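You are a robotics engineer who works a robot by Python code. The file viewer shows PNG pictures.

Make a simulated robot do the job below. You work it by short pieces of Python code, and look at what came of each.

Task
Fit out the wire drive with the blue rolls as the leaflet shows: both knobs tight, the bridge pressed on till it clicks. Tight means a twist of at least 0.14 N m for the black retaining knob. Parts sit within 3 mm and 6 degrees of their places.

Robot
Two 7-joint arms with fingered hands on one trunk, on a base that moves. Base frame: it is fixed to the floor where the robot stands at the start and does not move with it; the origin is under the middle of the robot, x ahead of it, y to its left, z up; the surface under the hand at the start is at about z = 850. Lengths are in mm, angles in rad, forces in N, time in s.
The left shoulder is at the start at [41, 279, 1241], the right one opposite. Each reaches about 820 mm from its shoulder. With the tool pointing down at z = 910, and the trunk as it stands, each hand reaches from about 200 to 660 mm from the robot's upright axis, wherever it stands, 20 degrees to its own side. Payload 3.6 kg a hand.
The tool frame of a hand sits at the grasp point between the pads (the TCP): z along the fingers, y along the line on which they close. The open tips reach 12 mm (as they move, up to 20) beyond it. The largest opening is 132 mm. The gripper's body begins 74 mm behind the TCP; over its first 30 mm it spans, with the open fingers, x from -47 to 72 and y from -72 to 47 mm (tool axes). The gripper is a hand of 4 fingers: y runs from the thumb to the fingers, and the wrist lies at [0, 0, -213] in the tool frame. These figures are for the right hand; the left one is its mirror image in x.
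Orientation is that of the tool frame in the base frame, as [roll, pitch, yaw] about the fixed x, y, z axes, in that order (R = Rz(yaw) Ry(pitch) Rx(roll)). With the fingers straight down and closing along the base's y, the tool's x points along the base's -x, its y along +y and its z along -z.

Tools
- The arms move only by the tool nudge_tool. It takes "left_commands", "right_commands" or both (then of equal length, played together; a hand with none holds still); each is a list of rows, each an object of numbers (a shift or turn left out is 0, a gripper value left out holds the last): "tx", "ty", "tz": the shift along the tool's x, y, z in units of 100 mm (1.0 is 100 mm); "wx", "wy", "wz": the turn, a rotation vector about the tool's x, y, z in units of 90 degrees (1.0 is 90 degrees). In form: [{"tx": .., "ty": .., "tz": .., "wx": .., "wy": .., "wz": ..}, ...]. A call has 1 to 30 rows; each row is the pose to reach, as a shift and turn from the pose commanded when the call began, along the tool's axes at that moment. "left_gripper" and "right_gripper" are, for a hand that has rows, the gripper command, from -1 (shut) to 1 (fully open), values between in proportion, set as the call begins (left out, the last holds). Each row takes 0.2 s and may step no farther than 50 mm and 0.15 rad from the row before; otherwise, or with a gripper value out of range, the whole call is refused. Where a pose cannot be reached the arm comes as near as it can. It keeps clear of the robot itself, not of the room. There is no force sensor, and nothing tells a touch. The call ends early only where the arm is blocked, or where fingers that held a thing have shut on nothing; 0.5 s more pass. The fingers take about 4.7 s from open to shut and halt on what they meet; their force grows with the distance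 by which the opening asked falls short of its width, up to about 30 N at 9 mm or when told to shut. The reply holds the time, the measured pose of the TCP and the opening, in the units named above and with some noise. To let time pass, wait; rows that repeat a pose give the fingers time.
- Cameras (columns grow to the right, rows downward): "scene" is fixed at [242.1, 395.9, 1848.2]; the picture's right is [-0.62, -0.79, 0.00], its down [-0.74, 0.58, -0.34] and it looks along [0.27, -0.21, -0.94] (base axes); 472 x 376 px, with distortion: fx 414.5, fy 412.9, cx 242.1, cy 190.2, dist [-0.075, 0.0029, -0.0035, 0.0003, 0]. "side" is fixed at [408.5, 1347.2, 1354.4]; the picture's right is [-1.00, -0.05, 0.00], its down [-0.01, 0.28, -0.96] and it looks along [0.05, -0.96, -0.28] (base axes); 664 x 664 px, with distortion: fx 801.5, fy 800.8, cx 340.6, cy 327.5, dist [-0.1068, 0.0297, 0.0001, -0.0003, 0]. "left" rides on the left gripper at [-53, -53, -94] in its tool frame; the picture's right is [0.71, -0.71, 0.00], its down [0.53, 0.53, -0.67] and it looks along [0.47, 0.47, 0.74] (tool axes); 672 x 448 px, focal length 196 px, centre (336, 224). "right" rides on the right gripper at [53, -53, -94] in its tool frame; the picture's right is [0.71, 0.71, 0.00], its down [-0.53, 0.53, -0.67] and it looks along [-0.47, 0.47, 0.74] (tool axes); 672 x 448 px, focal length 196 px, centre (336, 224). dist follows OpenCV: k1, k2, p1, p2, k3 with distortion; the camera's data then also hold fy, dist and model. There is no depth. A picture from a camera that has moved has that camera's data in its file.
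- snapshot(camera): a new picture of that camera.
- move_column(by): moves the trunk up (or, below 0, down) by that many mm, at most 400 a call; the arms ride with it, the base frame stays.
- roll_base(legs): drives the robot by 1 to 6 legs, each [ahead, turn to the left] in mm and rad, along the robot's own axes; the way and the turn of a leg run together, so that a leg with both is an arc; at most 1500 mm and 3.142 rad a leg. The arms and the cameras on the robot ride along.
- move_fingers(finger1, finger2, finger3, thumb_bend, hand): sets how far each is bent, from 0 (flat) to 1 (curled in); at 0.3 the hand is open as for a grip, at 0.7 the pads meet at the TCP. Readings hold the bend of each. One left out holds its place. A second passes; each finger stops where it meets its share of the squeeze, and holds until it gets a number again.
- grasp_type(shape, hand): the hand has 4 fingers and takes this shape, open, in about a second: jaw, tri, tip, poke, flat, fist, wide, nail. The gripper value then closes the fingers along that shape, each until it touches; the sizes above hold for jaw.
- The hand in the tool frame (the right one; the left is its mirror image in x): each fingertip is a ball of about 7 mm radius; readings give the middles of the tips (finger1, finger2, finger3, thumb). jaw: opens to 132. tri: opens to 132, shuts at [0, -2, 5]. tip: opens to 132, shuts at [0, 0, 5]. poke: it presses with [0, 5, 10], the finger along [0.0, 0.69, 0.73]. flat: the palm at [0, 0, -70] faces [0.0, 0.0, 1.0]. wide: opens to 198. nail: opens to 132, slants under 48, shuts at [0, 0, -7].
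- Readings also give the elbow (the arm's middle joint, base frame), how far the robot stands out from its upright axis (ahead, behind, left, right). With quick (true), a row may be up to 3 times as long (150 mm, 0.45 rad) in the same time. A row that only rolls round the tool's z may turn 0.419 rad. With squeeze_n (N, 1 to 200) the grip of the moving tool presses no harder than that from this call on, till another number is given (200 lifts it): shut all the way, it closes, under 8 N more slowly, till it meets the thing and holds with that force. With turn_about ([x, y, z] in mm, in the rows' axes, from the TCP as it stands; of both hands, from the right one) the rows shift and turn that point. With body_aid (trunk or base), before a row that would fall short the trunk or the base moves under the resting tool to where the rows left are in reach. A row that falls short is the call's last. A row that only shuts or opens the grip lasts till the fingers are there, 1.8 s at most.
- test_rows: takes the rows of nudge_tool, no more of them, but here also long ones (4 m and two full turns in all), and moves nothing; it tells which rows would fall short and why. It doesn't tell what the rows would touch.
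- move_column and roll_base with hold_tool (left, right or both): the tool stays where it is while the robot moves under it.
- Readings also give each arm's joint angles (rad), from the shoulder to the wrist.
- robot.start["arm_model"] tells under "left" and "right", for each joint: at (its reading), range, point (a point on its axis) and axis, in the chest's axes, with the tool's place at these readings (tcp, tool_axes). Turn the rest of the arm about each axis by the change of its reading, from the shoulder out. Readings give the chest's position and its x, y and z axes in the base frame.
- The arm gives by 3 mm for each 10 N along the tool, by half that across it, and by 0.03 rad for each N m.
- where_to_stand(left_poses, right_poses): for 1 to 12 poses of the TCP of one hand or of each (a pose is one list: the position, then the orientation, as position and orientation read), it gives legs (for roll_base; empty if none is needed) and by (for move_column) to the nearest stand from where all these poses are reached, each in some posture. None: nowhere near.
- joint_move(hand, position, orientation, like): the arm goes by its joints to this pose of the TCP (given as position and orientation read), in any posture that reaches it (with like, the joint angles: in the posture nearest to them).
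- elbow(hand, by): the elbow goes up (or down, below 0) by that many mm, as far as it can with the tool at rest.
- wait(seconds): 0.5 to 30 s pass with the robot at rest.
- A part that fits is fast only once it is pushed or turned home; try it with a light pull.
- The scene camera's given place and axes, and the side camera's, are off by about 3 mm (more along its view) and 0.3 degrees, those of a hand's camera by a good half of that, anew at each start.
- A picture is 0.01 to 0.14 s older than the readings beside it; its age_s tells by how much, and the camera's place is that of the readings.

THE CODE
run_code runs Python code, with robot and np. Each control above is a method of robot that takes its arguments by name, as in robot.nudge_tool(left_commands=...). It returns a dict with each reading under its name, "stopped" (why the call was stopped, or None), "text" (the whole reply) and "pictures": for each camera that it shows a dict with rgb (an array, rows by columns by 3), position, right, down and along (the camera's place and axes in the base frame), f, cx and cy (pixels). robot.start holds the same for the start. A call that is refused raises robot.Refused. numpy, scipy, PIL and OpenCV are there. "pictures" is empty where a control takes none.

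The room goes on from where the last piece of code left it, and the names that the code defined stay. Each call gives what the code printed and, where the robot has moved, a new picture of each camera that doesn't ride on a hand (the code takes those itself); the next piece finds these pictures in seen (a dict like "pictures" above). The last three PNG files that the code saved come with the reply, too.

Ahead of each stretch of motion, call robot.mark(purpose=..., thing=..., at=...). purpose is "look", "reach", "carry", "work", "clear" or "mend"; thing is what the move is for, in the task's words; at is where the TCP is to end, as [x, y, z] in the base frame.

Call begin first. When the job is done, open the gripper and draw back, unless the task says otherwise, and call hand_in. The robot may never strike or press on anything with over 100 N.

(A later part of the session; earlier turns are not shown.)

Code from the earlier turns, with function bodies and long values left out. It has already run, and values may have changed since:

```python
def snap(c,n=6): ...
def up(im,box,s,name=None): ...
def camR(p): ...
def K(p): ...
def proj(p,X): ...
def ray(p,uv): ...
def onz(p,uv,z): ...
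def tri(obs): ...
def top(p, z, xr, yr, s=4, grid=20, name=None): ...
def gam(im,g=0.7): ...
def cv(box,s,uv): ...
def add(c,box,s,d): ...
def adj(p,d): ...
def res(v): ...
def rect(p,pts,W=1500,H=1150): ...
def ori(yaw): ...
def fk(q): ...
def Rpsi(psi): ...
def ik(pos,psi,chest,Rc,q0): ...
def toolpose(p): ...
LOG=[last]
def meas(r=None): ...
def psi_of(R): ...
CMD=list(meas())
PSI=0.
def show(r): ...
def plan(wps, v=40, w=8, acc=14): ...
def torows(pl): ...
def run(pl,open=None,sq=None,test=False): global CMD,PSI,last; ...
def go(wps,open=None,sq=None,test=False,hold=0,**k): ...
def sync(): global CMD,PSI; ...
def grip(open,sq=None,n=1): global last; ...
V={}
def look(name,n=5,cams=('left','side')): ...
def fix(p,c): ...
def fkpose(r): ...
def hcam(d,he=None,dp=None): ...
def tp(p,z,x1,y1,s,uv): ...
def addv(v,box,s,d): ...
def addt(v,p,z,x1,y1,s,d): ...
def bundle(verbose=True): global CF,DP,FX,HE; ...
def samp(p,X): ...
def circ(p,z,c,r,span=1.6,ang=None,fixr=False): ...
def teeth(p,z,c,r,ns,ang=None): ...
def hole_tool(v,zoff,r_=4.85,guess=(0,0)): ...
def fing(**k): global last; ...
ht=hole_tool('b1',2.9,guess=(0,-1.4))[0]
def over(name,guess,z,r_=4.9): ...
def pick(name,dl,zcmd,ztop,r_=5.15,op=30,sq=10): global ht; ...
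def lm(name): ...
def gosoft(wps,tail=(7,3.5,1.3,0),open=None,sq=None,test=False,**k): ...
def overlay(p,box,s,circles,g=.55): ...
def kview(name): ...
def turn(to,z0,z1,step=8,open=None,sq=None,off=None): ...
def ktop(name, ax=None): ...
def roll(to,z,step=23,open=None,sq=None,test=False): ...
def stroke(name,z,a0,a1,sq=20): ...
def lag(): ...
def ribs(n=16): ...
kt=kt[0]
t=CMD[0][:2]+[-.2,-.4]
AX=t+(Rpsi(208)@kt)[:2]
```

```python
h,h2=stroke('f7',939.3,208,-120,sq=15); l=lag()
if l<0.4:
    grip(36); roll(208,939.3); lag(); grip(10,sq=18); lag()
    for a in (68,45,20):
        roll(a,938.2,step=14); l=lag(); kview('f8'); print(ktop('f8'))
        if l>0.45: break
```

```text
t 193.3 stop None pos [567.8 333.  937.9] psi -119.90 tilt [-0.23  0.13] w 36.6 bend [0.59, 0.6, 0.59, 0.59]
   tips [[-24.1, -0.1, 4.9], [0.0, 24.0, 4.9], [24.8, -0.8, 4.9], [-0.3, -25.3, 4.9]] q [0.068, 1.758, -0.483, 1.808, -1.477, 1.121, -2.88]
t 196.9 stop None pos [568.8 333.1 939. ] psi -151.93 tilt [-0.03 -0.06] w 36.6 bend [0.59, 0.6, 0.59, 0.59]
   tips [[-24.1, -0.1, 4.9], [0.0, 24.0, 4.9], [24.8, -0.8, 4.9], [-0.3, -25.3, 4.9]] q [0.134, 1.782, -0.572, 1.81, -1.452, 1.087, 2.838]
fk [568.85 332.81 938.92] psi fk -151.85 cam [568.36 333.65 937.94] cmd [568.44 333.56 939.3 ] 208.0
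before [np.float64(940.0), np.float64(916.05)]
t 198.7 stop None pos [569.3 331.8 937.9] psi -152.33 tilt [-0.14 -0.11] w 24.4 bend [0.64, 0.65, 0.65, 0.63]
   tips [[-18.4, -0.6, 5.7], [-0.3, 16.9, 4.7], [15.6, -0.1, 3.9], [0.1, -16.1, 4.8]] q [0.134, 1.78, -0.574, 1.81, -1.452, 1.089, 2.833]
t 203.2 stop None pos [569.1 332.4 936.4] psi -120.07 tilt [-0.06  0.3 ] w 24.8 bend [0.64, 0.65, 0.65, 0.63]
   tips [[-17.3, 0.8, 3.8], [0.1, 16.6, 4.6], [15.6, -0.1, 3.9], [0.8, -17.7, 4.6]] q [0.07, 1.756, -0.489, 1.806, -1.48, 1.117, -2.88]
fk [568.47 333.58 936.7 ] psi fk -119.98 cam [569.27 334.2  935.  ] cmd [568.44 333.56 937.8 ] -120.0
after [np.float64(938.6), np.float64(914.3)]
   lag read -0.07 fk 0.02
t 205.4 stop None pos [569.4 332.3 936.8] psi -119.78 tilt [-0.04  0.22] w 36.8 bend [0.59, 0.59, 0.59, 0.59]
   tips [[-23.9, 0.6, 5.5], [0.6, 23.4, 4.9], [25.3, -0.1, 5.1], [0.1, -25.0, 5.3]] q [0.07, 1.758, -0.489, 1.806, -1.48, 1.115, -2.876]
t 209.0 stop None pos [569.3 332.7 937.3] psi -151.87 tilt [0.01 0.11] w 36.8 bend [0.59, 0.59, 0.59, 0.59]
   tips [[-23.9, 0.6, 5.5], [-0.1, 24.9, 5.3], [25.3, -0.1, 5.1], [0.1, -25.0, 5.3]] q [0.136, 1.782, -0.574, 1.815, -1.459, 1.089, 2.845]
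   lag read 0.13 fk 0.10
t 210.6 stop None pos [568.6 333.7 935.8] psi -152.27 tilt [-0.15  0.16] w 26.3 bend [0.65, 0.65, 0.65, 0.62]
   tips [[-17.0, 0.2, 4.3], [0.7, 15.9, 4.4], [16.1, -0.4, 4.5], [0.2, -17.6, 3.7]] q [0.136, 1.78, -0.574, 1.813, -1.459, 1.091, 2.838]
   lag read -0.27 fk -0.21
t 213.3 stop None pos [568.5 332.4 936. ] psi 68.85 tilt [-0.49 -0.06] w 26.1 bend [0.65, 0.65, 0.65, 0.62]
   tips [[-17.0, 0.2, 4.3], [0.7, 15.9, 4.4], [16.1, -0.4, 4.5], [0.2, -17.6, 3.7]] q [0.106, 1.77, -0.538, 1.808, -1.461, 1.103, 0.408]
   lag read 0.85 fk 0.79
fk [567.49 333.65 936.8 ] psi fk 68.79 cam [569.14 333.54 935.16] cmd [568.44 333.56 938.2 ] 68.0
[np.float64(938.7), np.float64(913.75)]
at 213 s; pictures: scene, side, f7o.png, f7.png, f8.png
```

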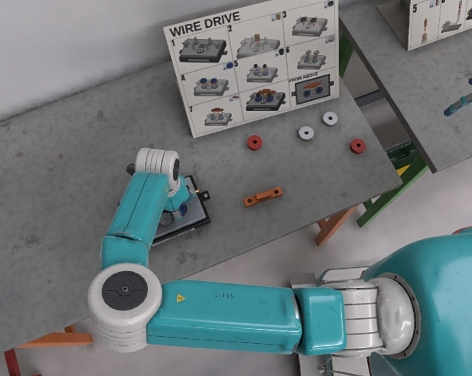

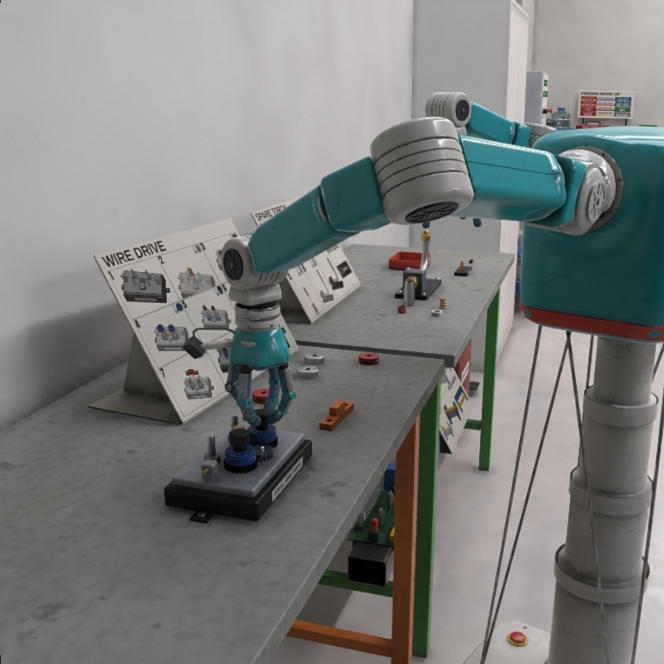

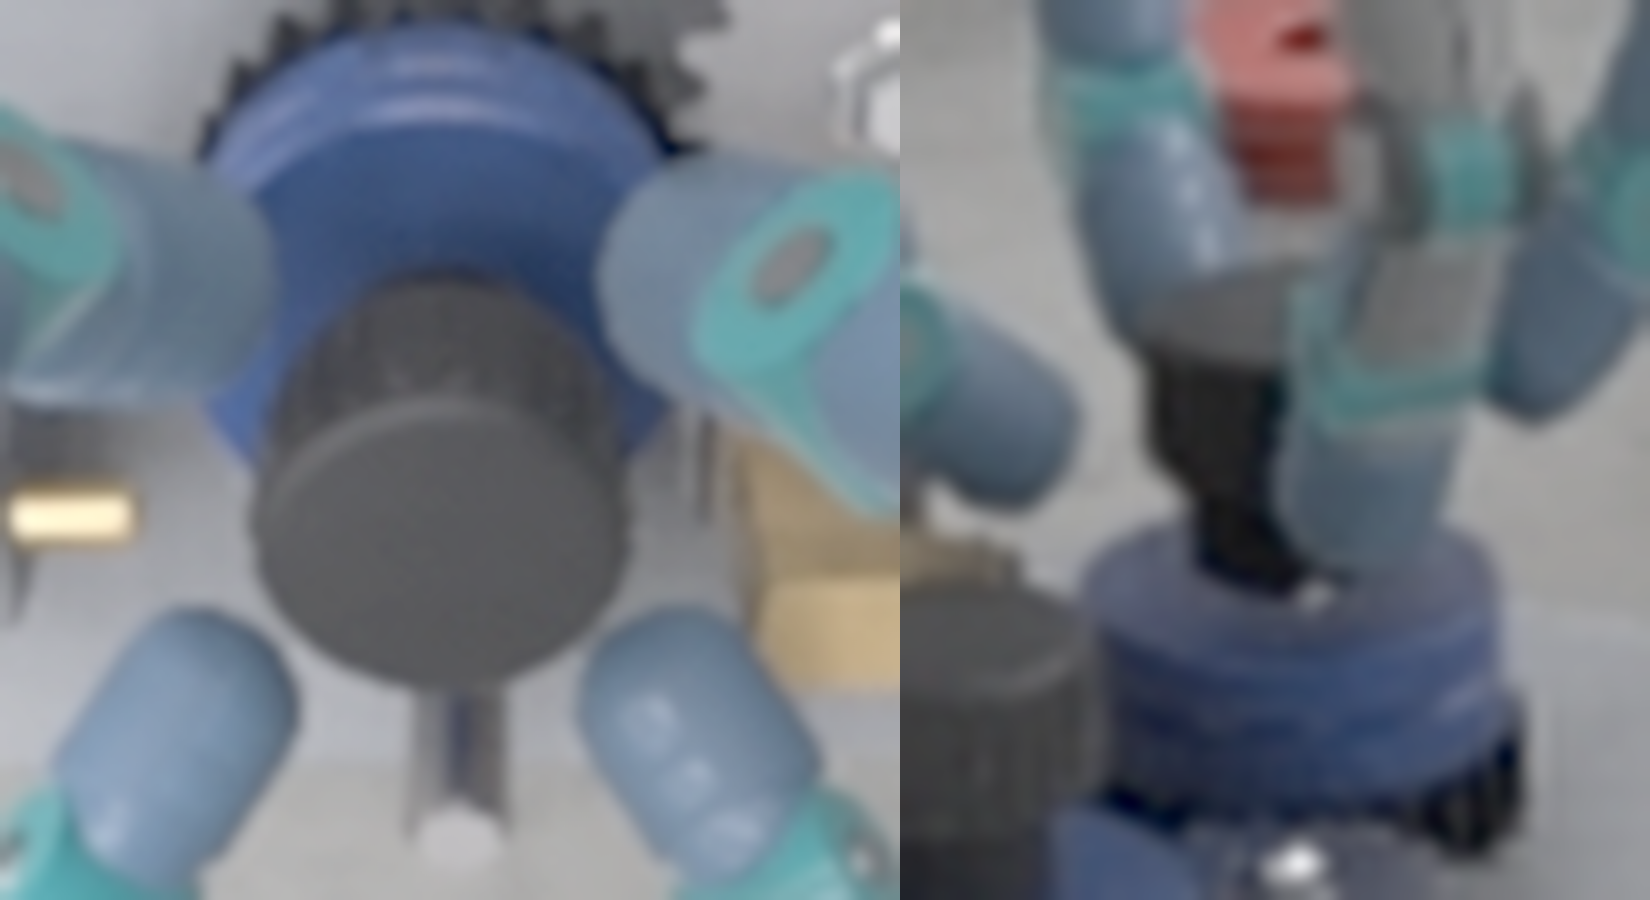

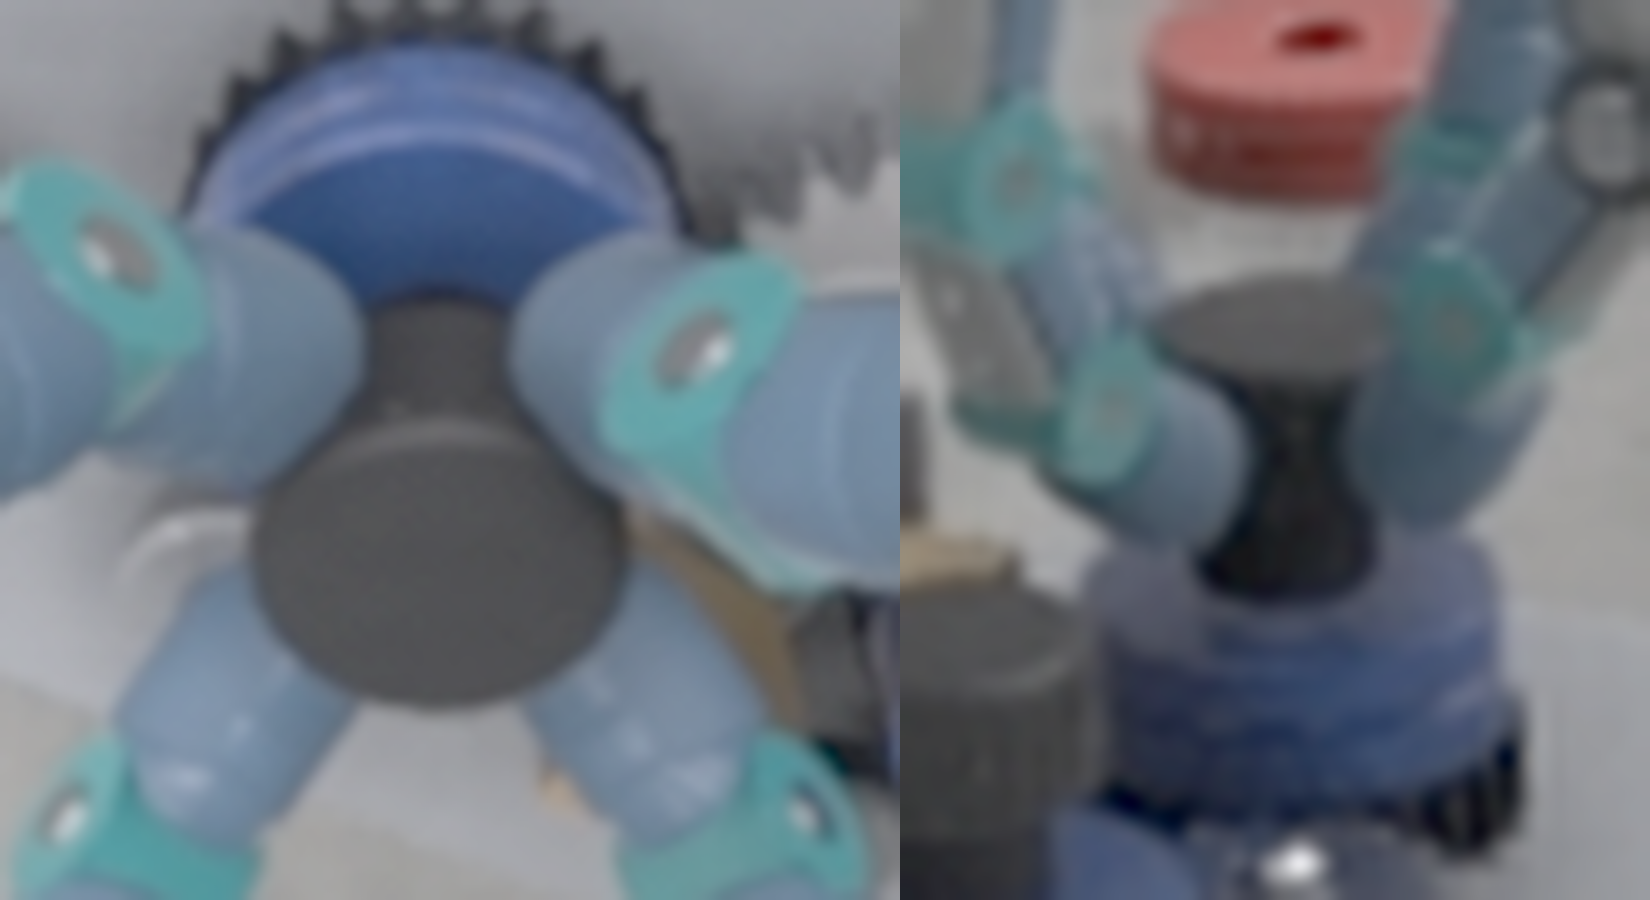

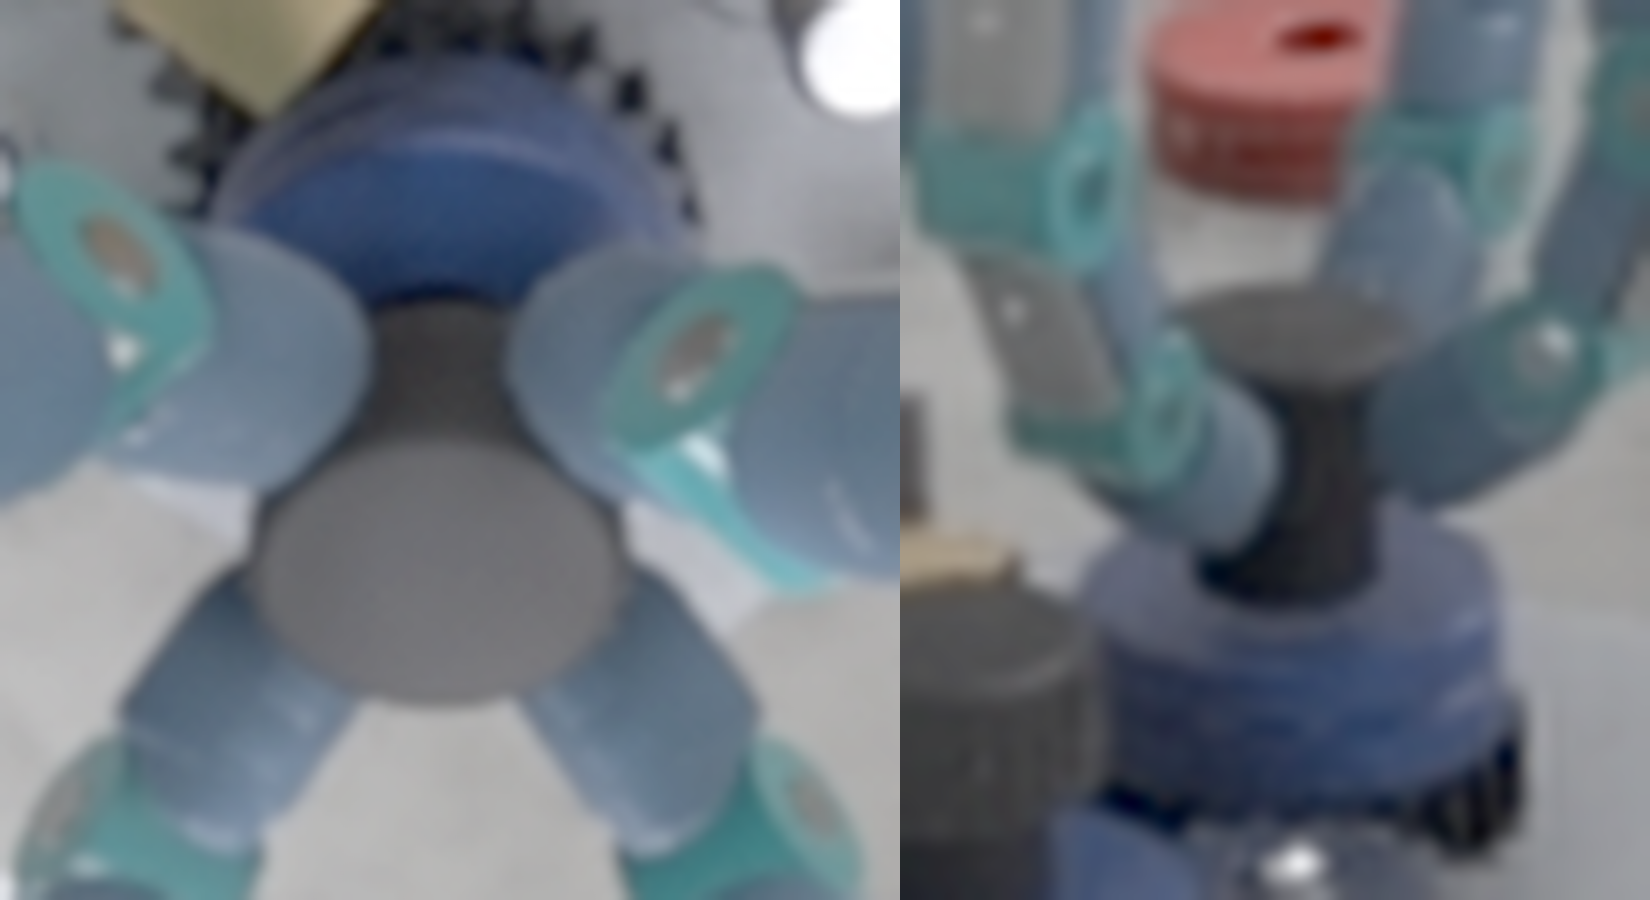

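```python
robot.mark(purpose='clear',thing='black retaining knob',at=[568,333,968])
grip(40); lag()
go([(*AX,968,68)])
robot.mark(purpose='reach',thing='steel pressure roll',at=[541,-60,865])
r=robot.grasp_type(shape='tip',hand='left'); last=r; LOG.append(r); show(r)
gosoft([(540.8,-59.2,955,55),(540.8,-59.2,896,55)],tail=(5,1.5,0),open=52)
dl=over('h0',FX['steel1'],864,5.1)
up(gam(V['h0']['side']['rgb']),(160,395,320,505),8,'c.png'); print(ktop('h0'),ktop('h0',(586.7,402.7)))
```

```text
t 215.3 stop None pos [569.2 334.4 937.4] psi 67.93 tilt [-0.12  0.11] w 40.7 bend [0.58, 0.58, 0.58, 0.58]
   tips [[-27.2, 0.3, 5.0], [-0.2, 27.8, 4.8], [26.9, 0.2, 5.2], [0.5, -25.8, 5.4]] q [0.106, 1.773, -0.536, 1.808, -1.461, 1.101, 0.393]
   lag read -0.07 fk -0.08
t 216.3 stop None pos [568.8 332.  968.7] psi 67.93 tilt [0.01 0.12] w 40.7 bend [0.58, 0.58, 0.58, 0.58]
   tips [[-27.2, 0.3, 5.0], [-0.2, 27.8, 4.8], [26.9, 0.2, 5.2], [0.5, -25.8, 5.4]] q [0.105, 1.859, -0.51, 1.833, -1.377, 1.108, 0.375]
t 217.2 stop None pos [568.7 332.  968.4] psi 67.93 tilt [-0.12  0.11] w 130.3 bend [0.13, 0.31, 0.13, 0.31]
   tips [[-90.3, 0.2, -4.5], [-0.6, 70.7, 6.3], [89.9, -0.2, -3.7], [0.1, -72.5, 6.0]] q [0.105, 1.857, -0.511, 1.833, -1.377, 1.108, 0.375]
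t 220.7 stop None pos [542.  -60.4 895.3] psi 55.15 tilt [-0.12  0.08] w 51.6 bend [0.06, 0.54, 0.05, 0.54]
   tips [[-95.6, 0.4, -8.8], [-0.6, 31.9, 5.6], [96.8, -0.2, -10.0], [0.3, -32.1, 5.2]] q [0.962, 0.691, -0.922, 1.417, -1.991, 1.597, 0.782]
part (array([542.03, -61.38]), np.float64(5.23), 0.01) delta [ 0.03 -0.98] fk [541.65 -59.68 896.48] cam [542.2  -59.73 894.69]
[np.float64(937.7), np.float64(913.75)] [np.float64(937.8), np.float64(913.95)]
at 221 s; pictures: scene, side, a.png, b.png, c.png
```

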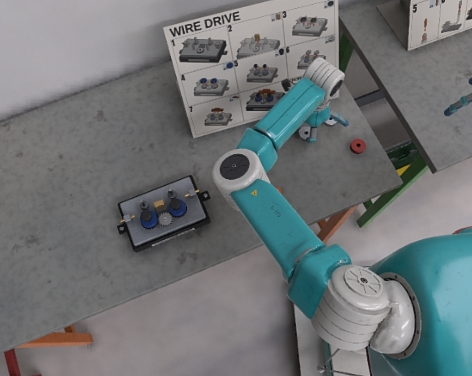

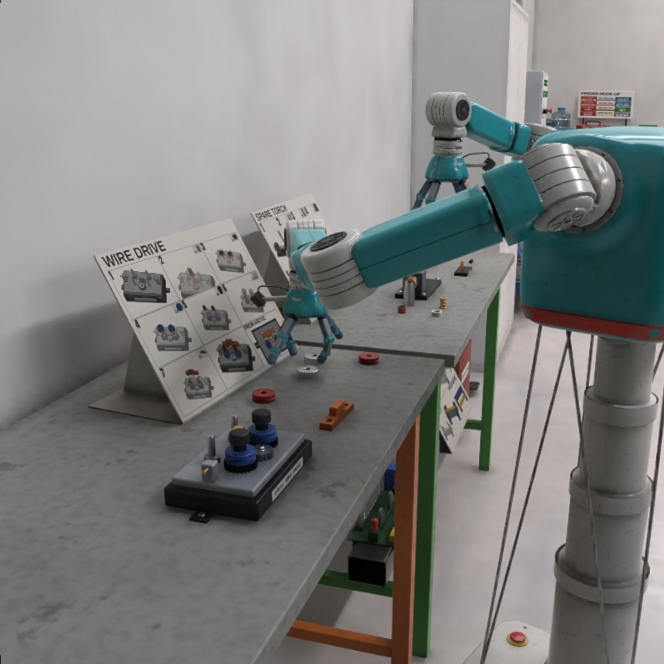

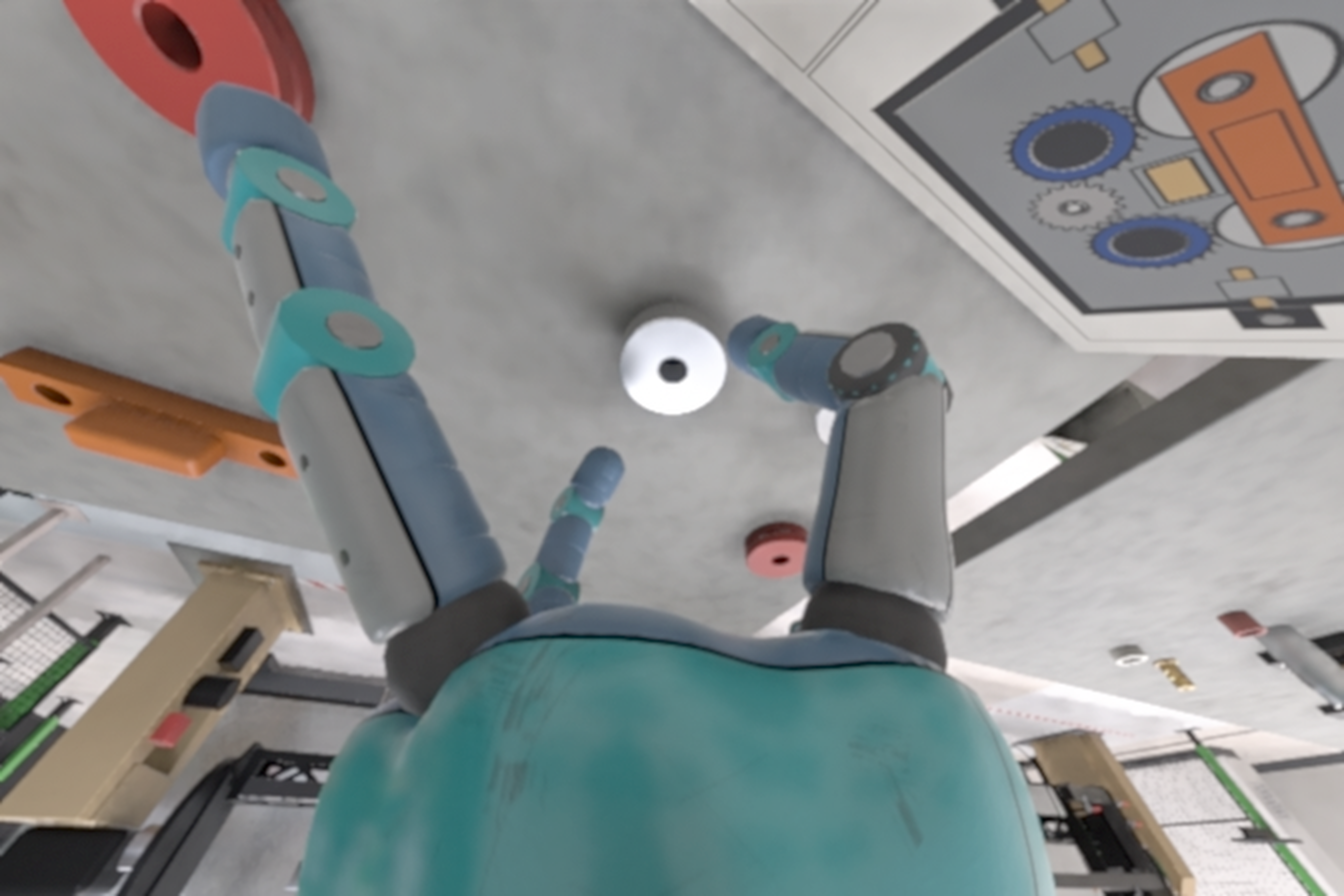

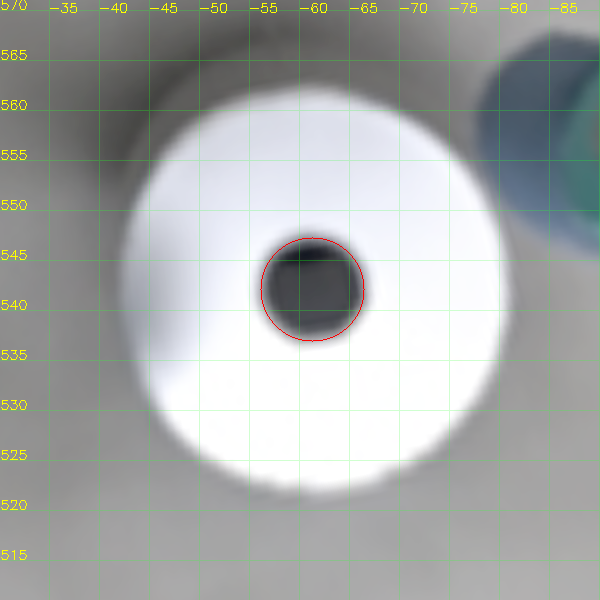

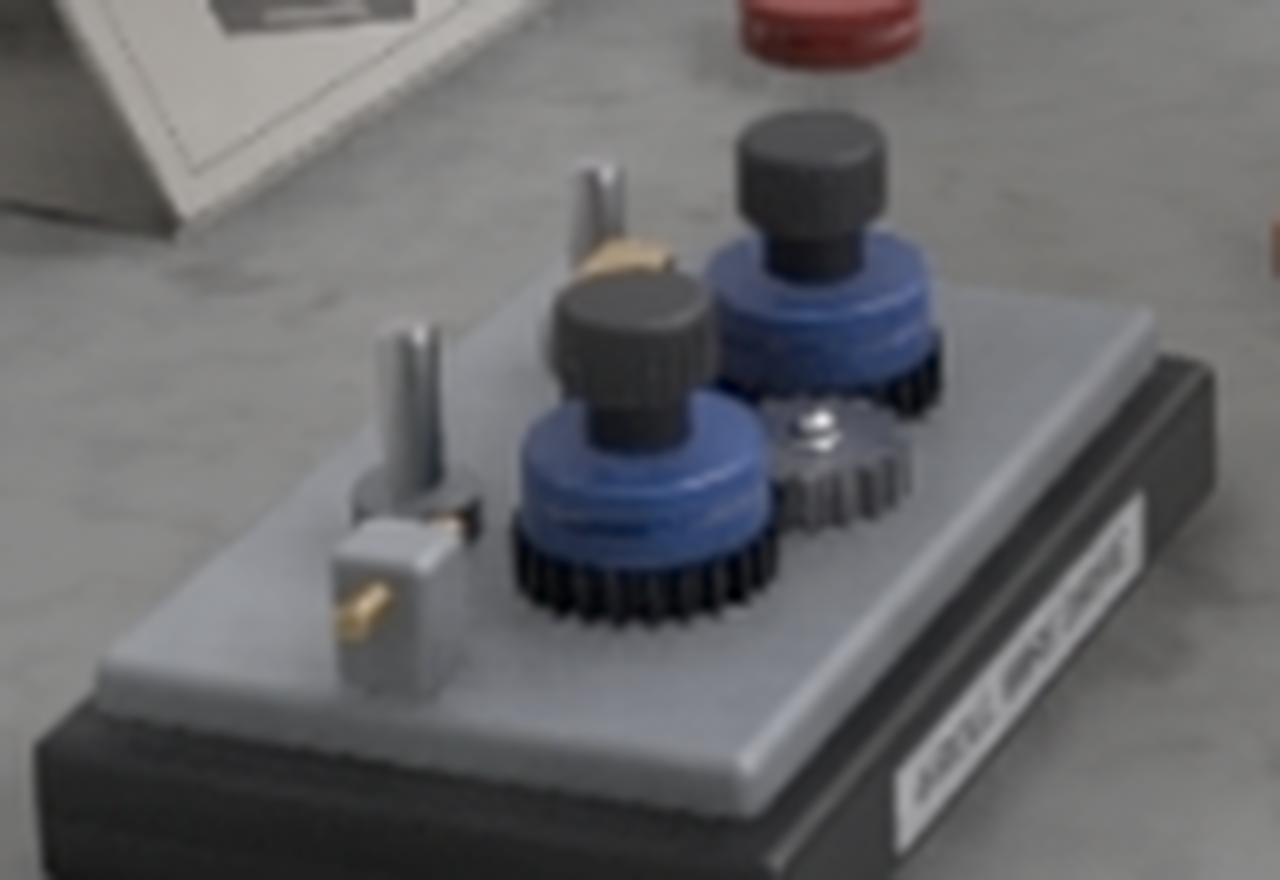

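```python
pick('h1',dl*.6,866,864,5.2,sq=12)
robot.mark(purpose='carry',thing='steel pressure roll',at=[627,392,914])
o=(Rpsi(0)@ht)[:2]; t=np.array([626.5,392.9])-o; print(t)
gosoft([(*CMD[0][:2],955,55),(*t,990,0),(*t,950,0)],v=38)
c=lm('h2')
```

```text
t 221.7 stop None pos [542.3 -61.5 866.2] psi 55.15 tilt [-0.12  0.08] w 51.6 bend [0.06, 0.54, 0.05, 0.54]
   tips [[-95.6, 0.4, -8.8], [-0.6, 31.9, 5.6], [96.8, -0.2, -10.0], [0.3, -32.1, 5.2]] q [0.932, 0.661, -0.948, 1.365, -2.023, 1.538, 0.759]
t 223.2 stop None pos [542.6 -61.  865.8] psi 55.15 tilt [-0.12  0.08] w 38.7 bend [0.18, 0.61, 0.17, 0.58]
   tips [[-85.1, 0.3, -1.0], [0.5, 22.9, 3.5], [85.0, 0.1, -0.7], [-0.3, -24.5, 4.1]] q [0.93, 0.661, -0.948, 1.365, -2.023, 1.536, 0.759]
in hand (array([ 0.77, -0.14,  1.8 ]), (np.float64(5.31), 0.08)) fk [540.69 -60.22 865.27]
[627.27 393.04]
t 228.0 stop None pos [627.7 393.  947.6] psi 0.03 tilt [ 0.11 -0.03] w 38.2 bend [0.27, 0.61, 0.28, 0.58]
   tips [[-76.1, -0.2, 4.2], [0.5, 22.9, 3.5], [75.0, 0.0, 4.2], [-0.3, -24.5, 4.1]] q [0.234, 1.728, -0.632, 1.477, -1.356, 1.176, -1.105]
hole [626.97 392.85 931.8 ] now (array([ 0.39, -0.83,  1.8 ]), (np.float64(4.95), 0.08)) fk [626.58 393.28 950.05] cam [627.67 393.16 947.7 ]
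shR (array([608.48, 322.85]), np.float64(10.58), 0.28) shL (array([626.61, 392.68]), np.float64(11.14), 0.5)
side crop origin [164 386]
at 228 s; pictures: scene, side, a.png, b.png, c.png
```

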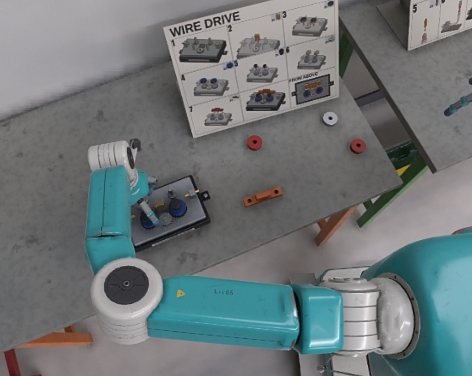

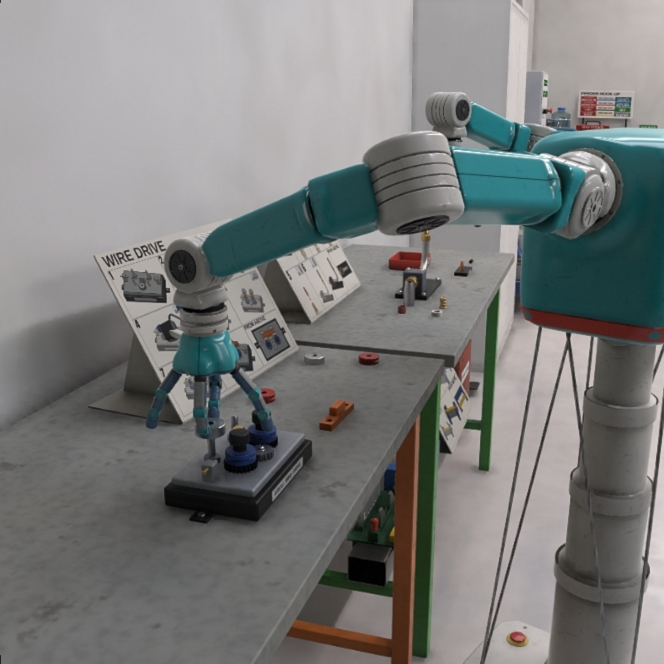

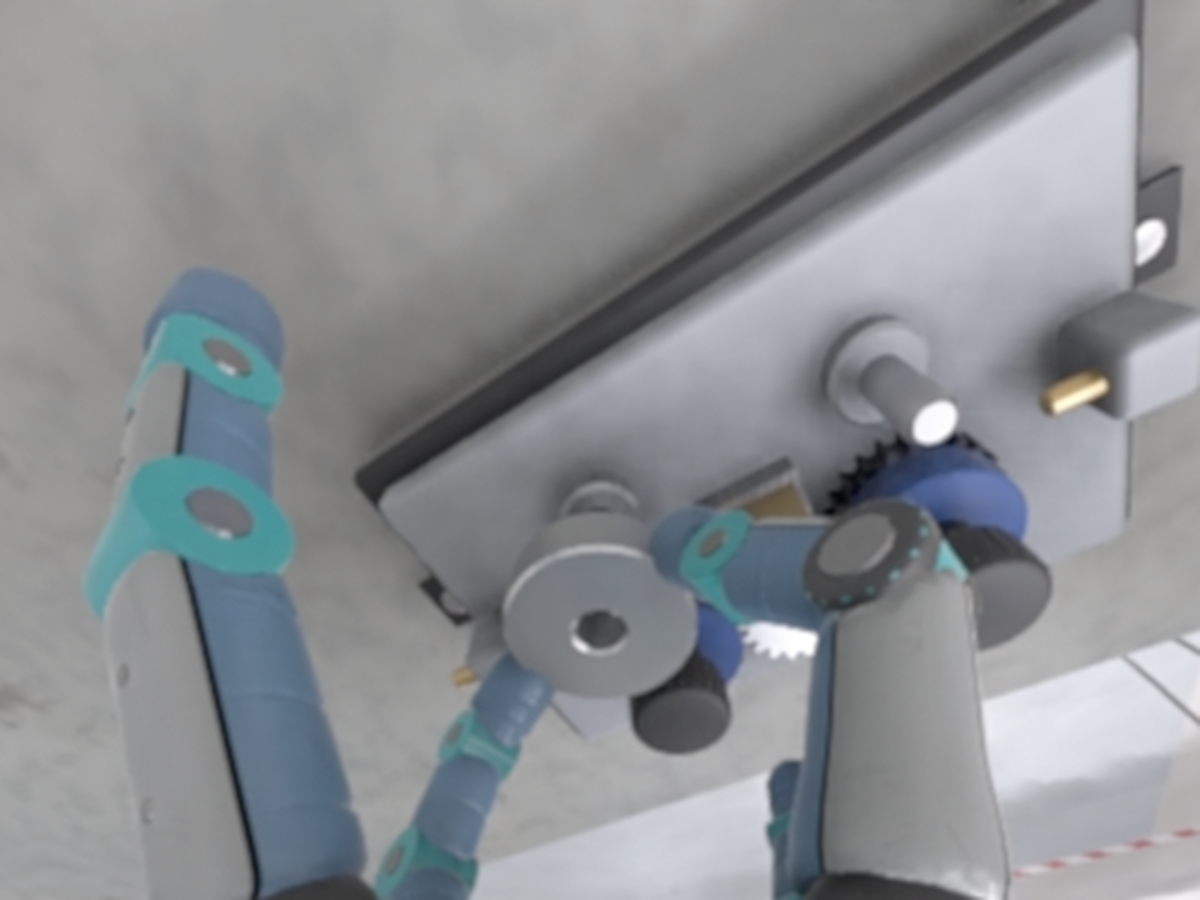

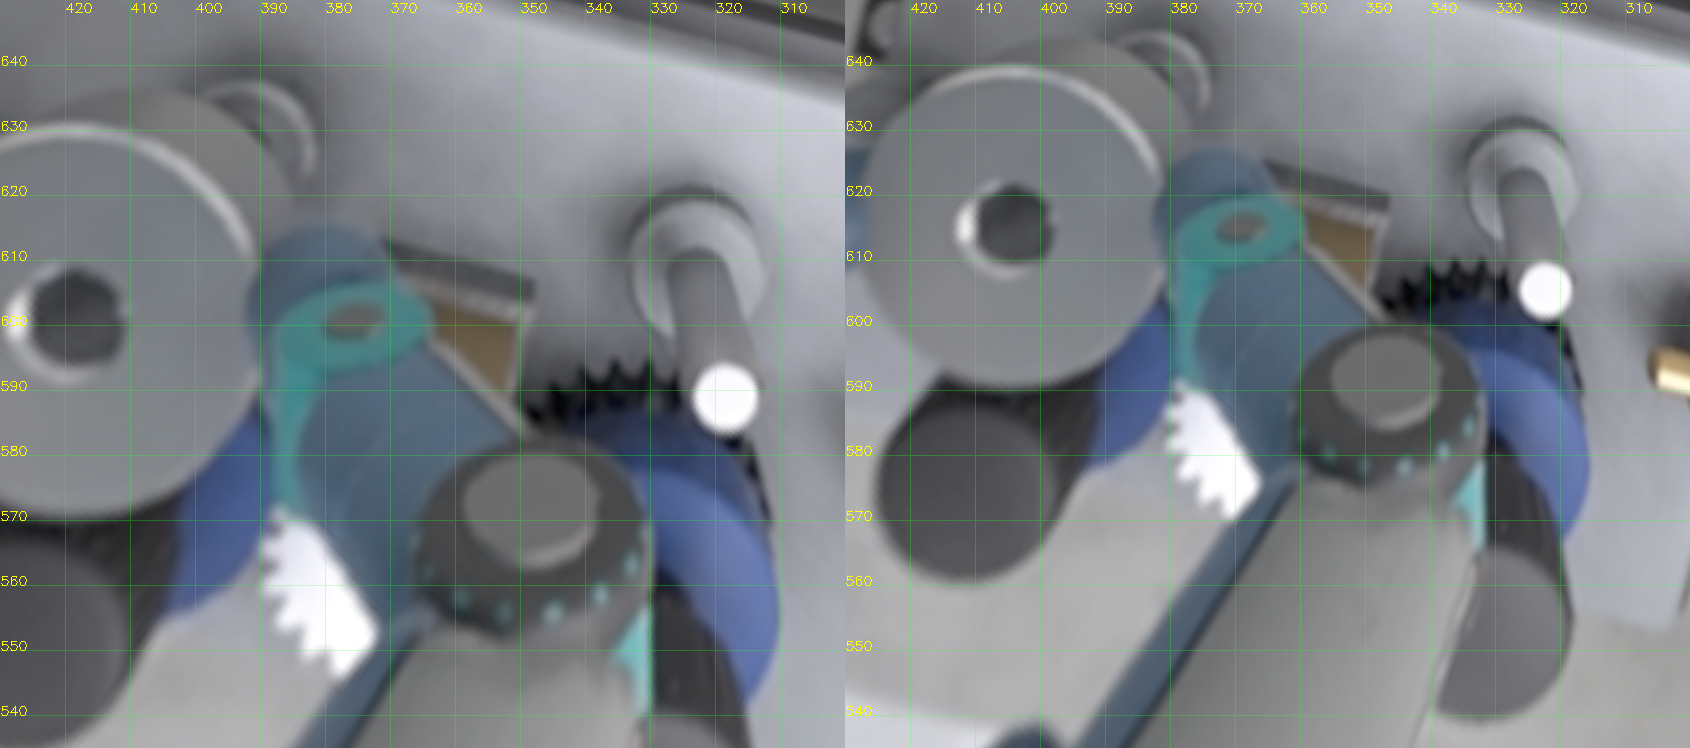

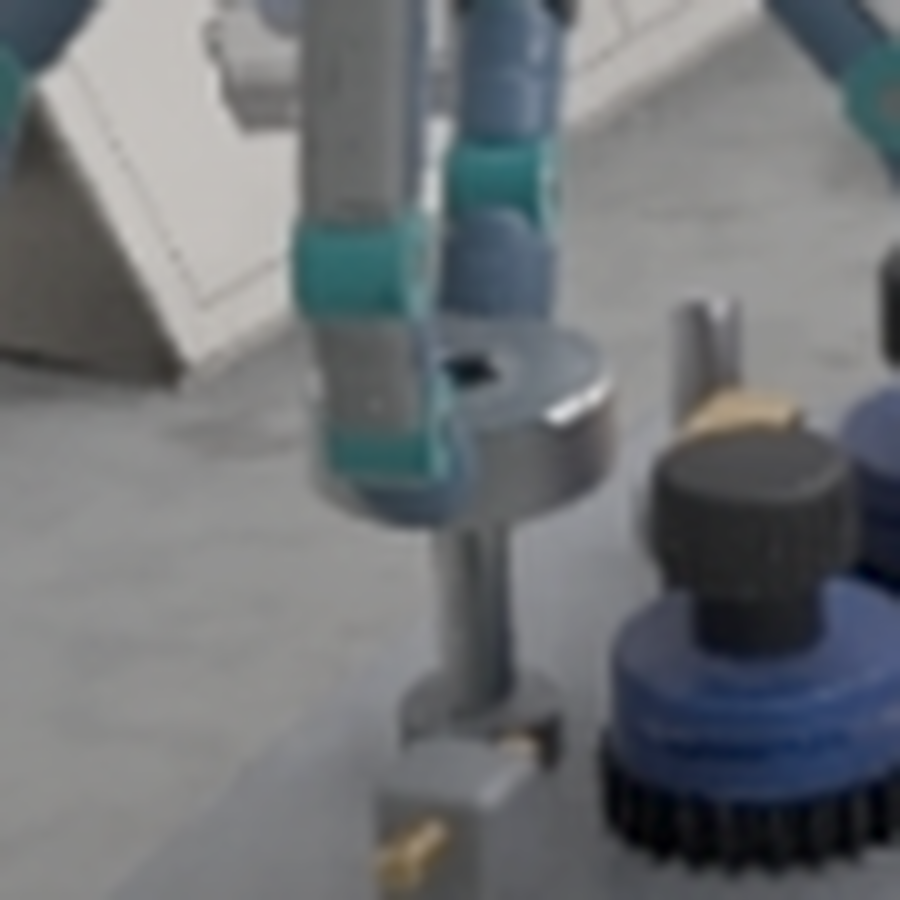

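```python
def thread(prev,name,t,z1,z2):
    f0=fkpose(last)[0][2]; c0=CMD[0][2]
    r0=hole_tool(prev,ht[2],19.9,guess=(meas()[1]@ht)[:2])[0]
    go([(*t,z1,PSI)],v=5,acc=4)
    d=look(name,3); r1=hole_tool(name,ht[2],19.9,guess=(meas()[1]@ht)[:2])[0]
    short=(c0-z1)-(f0-fkpose(last)[0][2]); print('short',short,'shift in hand',r1-r0)
    up(gam(d['left']['rgb']),(236,100,436,280),6,'b.png')
    assert short<2.5 and np.linalg.norm(r1-r0)<1.2
    go([(*t,z2,PSI)],v=6,acc=5)
    d=look(name+'s',3); print('short',(c0-z2)-(f0-fkpose(last)[0][2]))
    up(gam(d['left']['rgb']),(236,100,436,280),6,'a.png'); up(gam(d['side']['rgb']),(140,385,320,505),7,'c.png')
thread('h2','h3',CMD[0][:2]+[0,-.2],939,915.7)
```

```text
t 229.1 stop None pos [627.8 391.4 937.7] psi 0.03 tilt [-0.    0.09] w 38.2 bend [0.27, 0.61, 0.28, 0.58]
   tips [[-76.1, -0.2, 4.2], [0.5, 22.9, 3.5], [75.0, 0.0, 4.2], [-0.3, -24.5, 4.1]] q [0.237, 1.705, -0.639, 1.47, -1.377, 1.173, -1.1]
short 1.5487158918339219 shift in hand [ 0.24  0.21 -0.  ]
t 230.4 stop None pos [628.1 392.1 915.1] psi -0.03 tilt [-0.   -0.03] w 38.2 bend [0.27, 0.61, 0.28, 0.58]
   tips [[-76.1, -0.2, 4.2], [0.5, 22.9, 3.5], [75.0, 0.0, 4.2], [-0.3, -24.5, 4.1]] q [0.236, 1.656, -0.656, 1.443, -1.412, 1.148, -1.101]
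short 2.5505416830266086
at 230 s; pictures: scene, side, b.png, a.png, c.png
```

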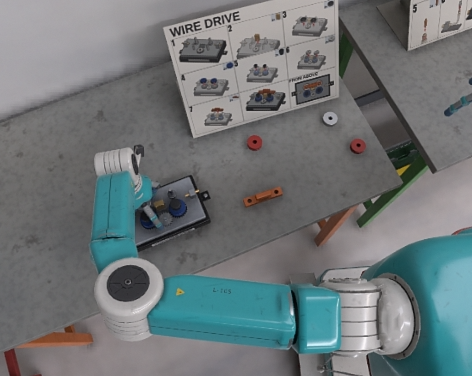

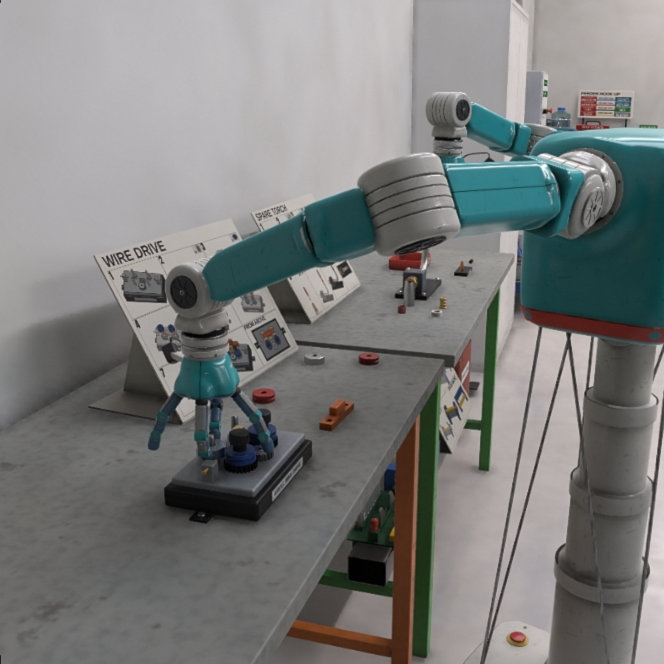

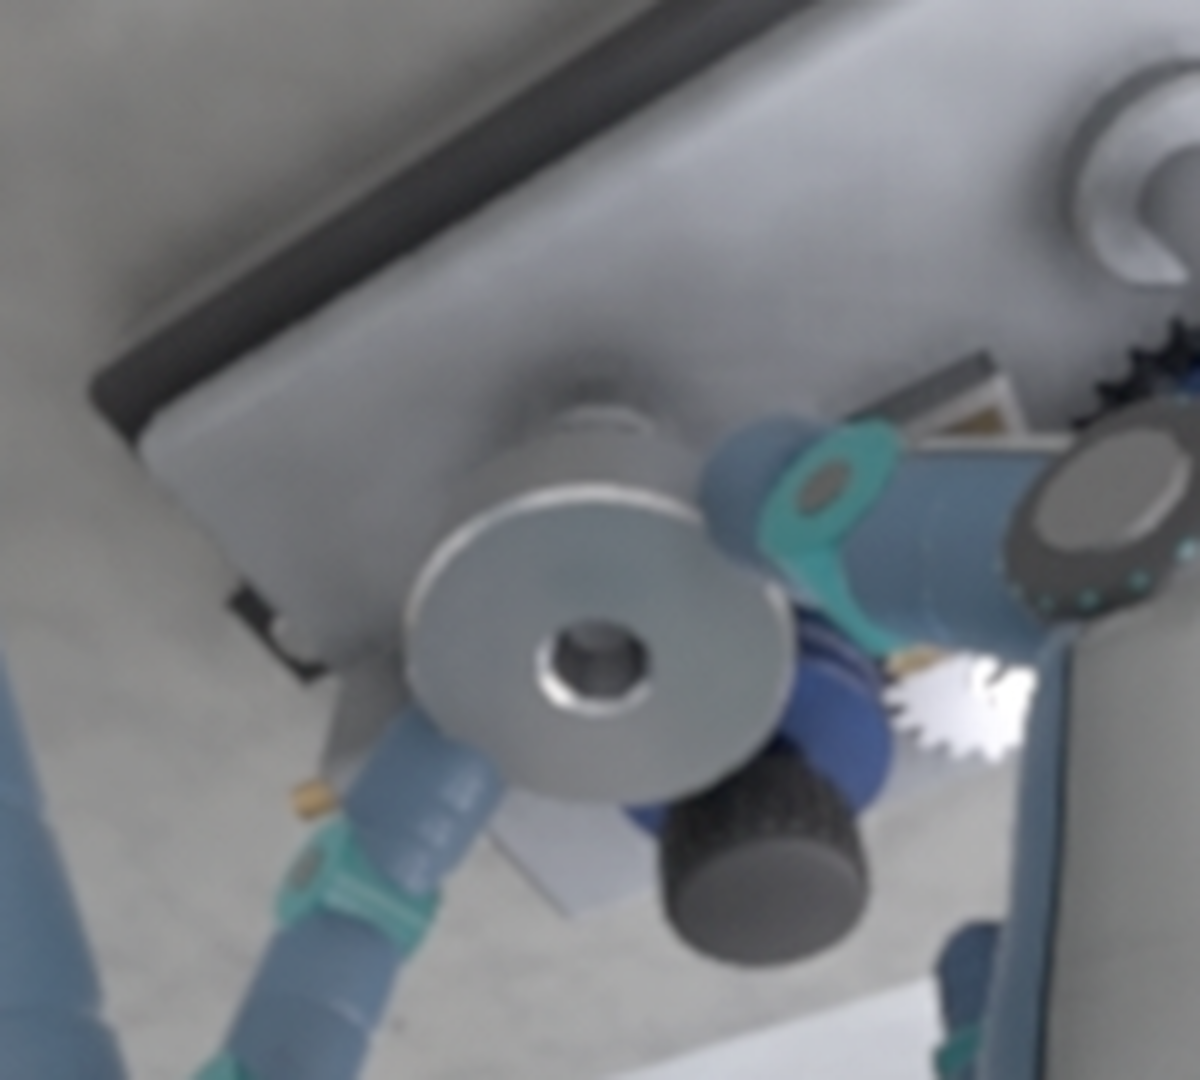

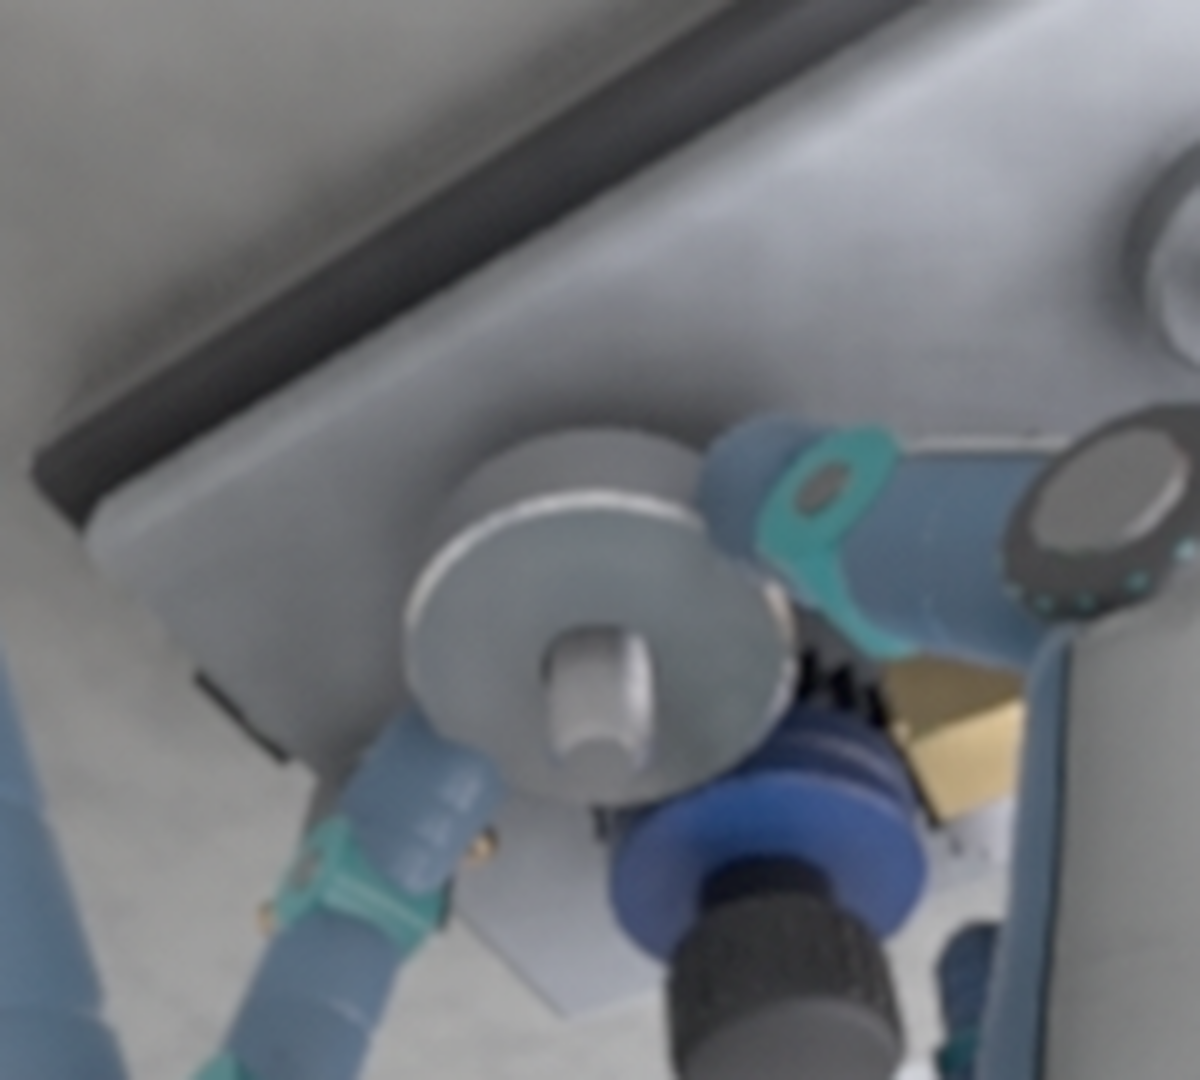

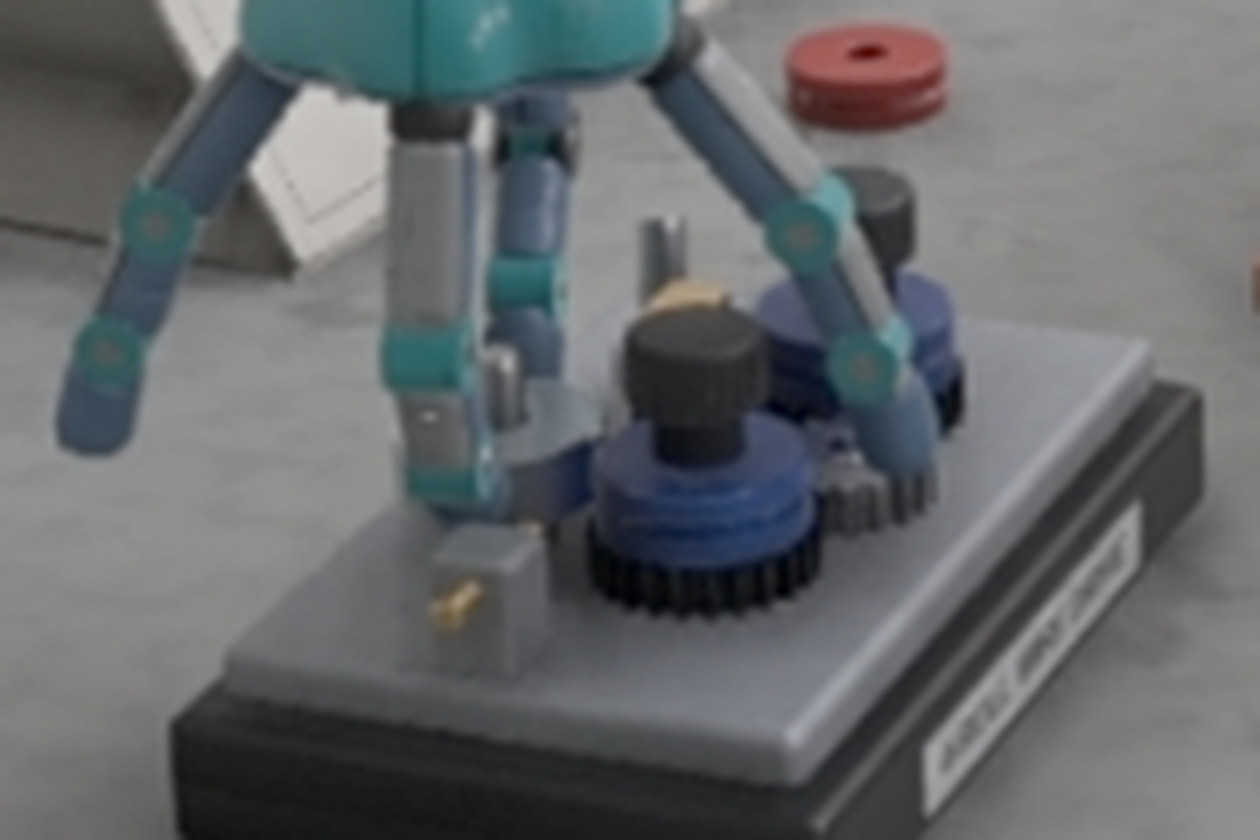

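```python
robot.mark(purpose='clear',thing='steel pressure roll',at=[627,392,960])
grip(49)
robot.mark(purpose='reach',thing='steel pressure roll',at=[535,-141,865])
gosoft([(*CMD[0][:2],995,0),(534.6,-140.3,955,75),(534.6,-140.3,896,75)],tail=(5,1.5,0))
dl=over('i0',FX['steel2'],864,5.1)
up(gam(V['i0']['side']['rgb']),(160,395,320,505),8,'c.png');
```

```text
t 231.7 stop None pos [628.2 391.4 916.7] psi -0.03 tilt [ 0.11 -0.03] w 48.7 bend [0.16, 0.57, 0.16, 0.55]
   tips [[-85.0, 0.2, 0.3], [-0.5, 29.3, 4.1], [87.6, 0.0, -3.0], [-0.1, -29.7, 5.1]] q [0.239, 1.653, -0.656, 1.442, -1.415, 1.148, -1.1]
t 236.9 stop None pos [ 535.4 -141.9  894. ] psi 74.86 tilt [-0.01 -0.12] w 47.2 bend [0.11, 0.55, 0.06, 0.56]
   tips [[-89.7, -0.6, -4.4], [0.4, 30.8, 4.8], [95.0, 0.8, -8.1], [-0.2, -30.6, 5.2]] q [1.101, 0.457, -0.956, 1.107, -2.021, 1.569, 1.089]
part (array([ 535.62, -141.96]), np.float64(5.21), 0.11) delta [ 0.22 -0.06] fk [ 534.09 -141.15  897.14] cam [ 536.5  -140.12  893.83]
at 237 s; pictures: scene, side, a.png, b.png, c.png
```

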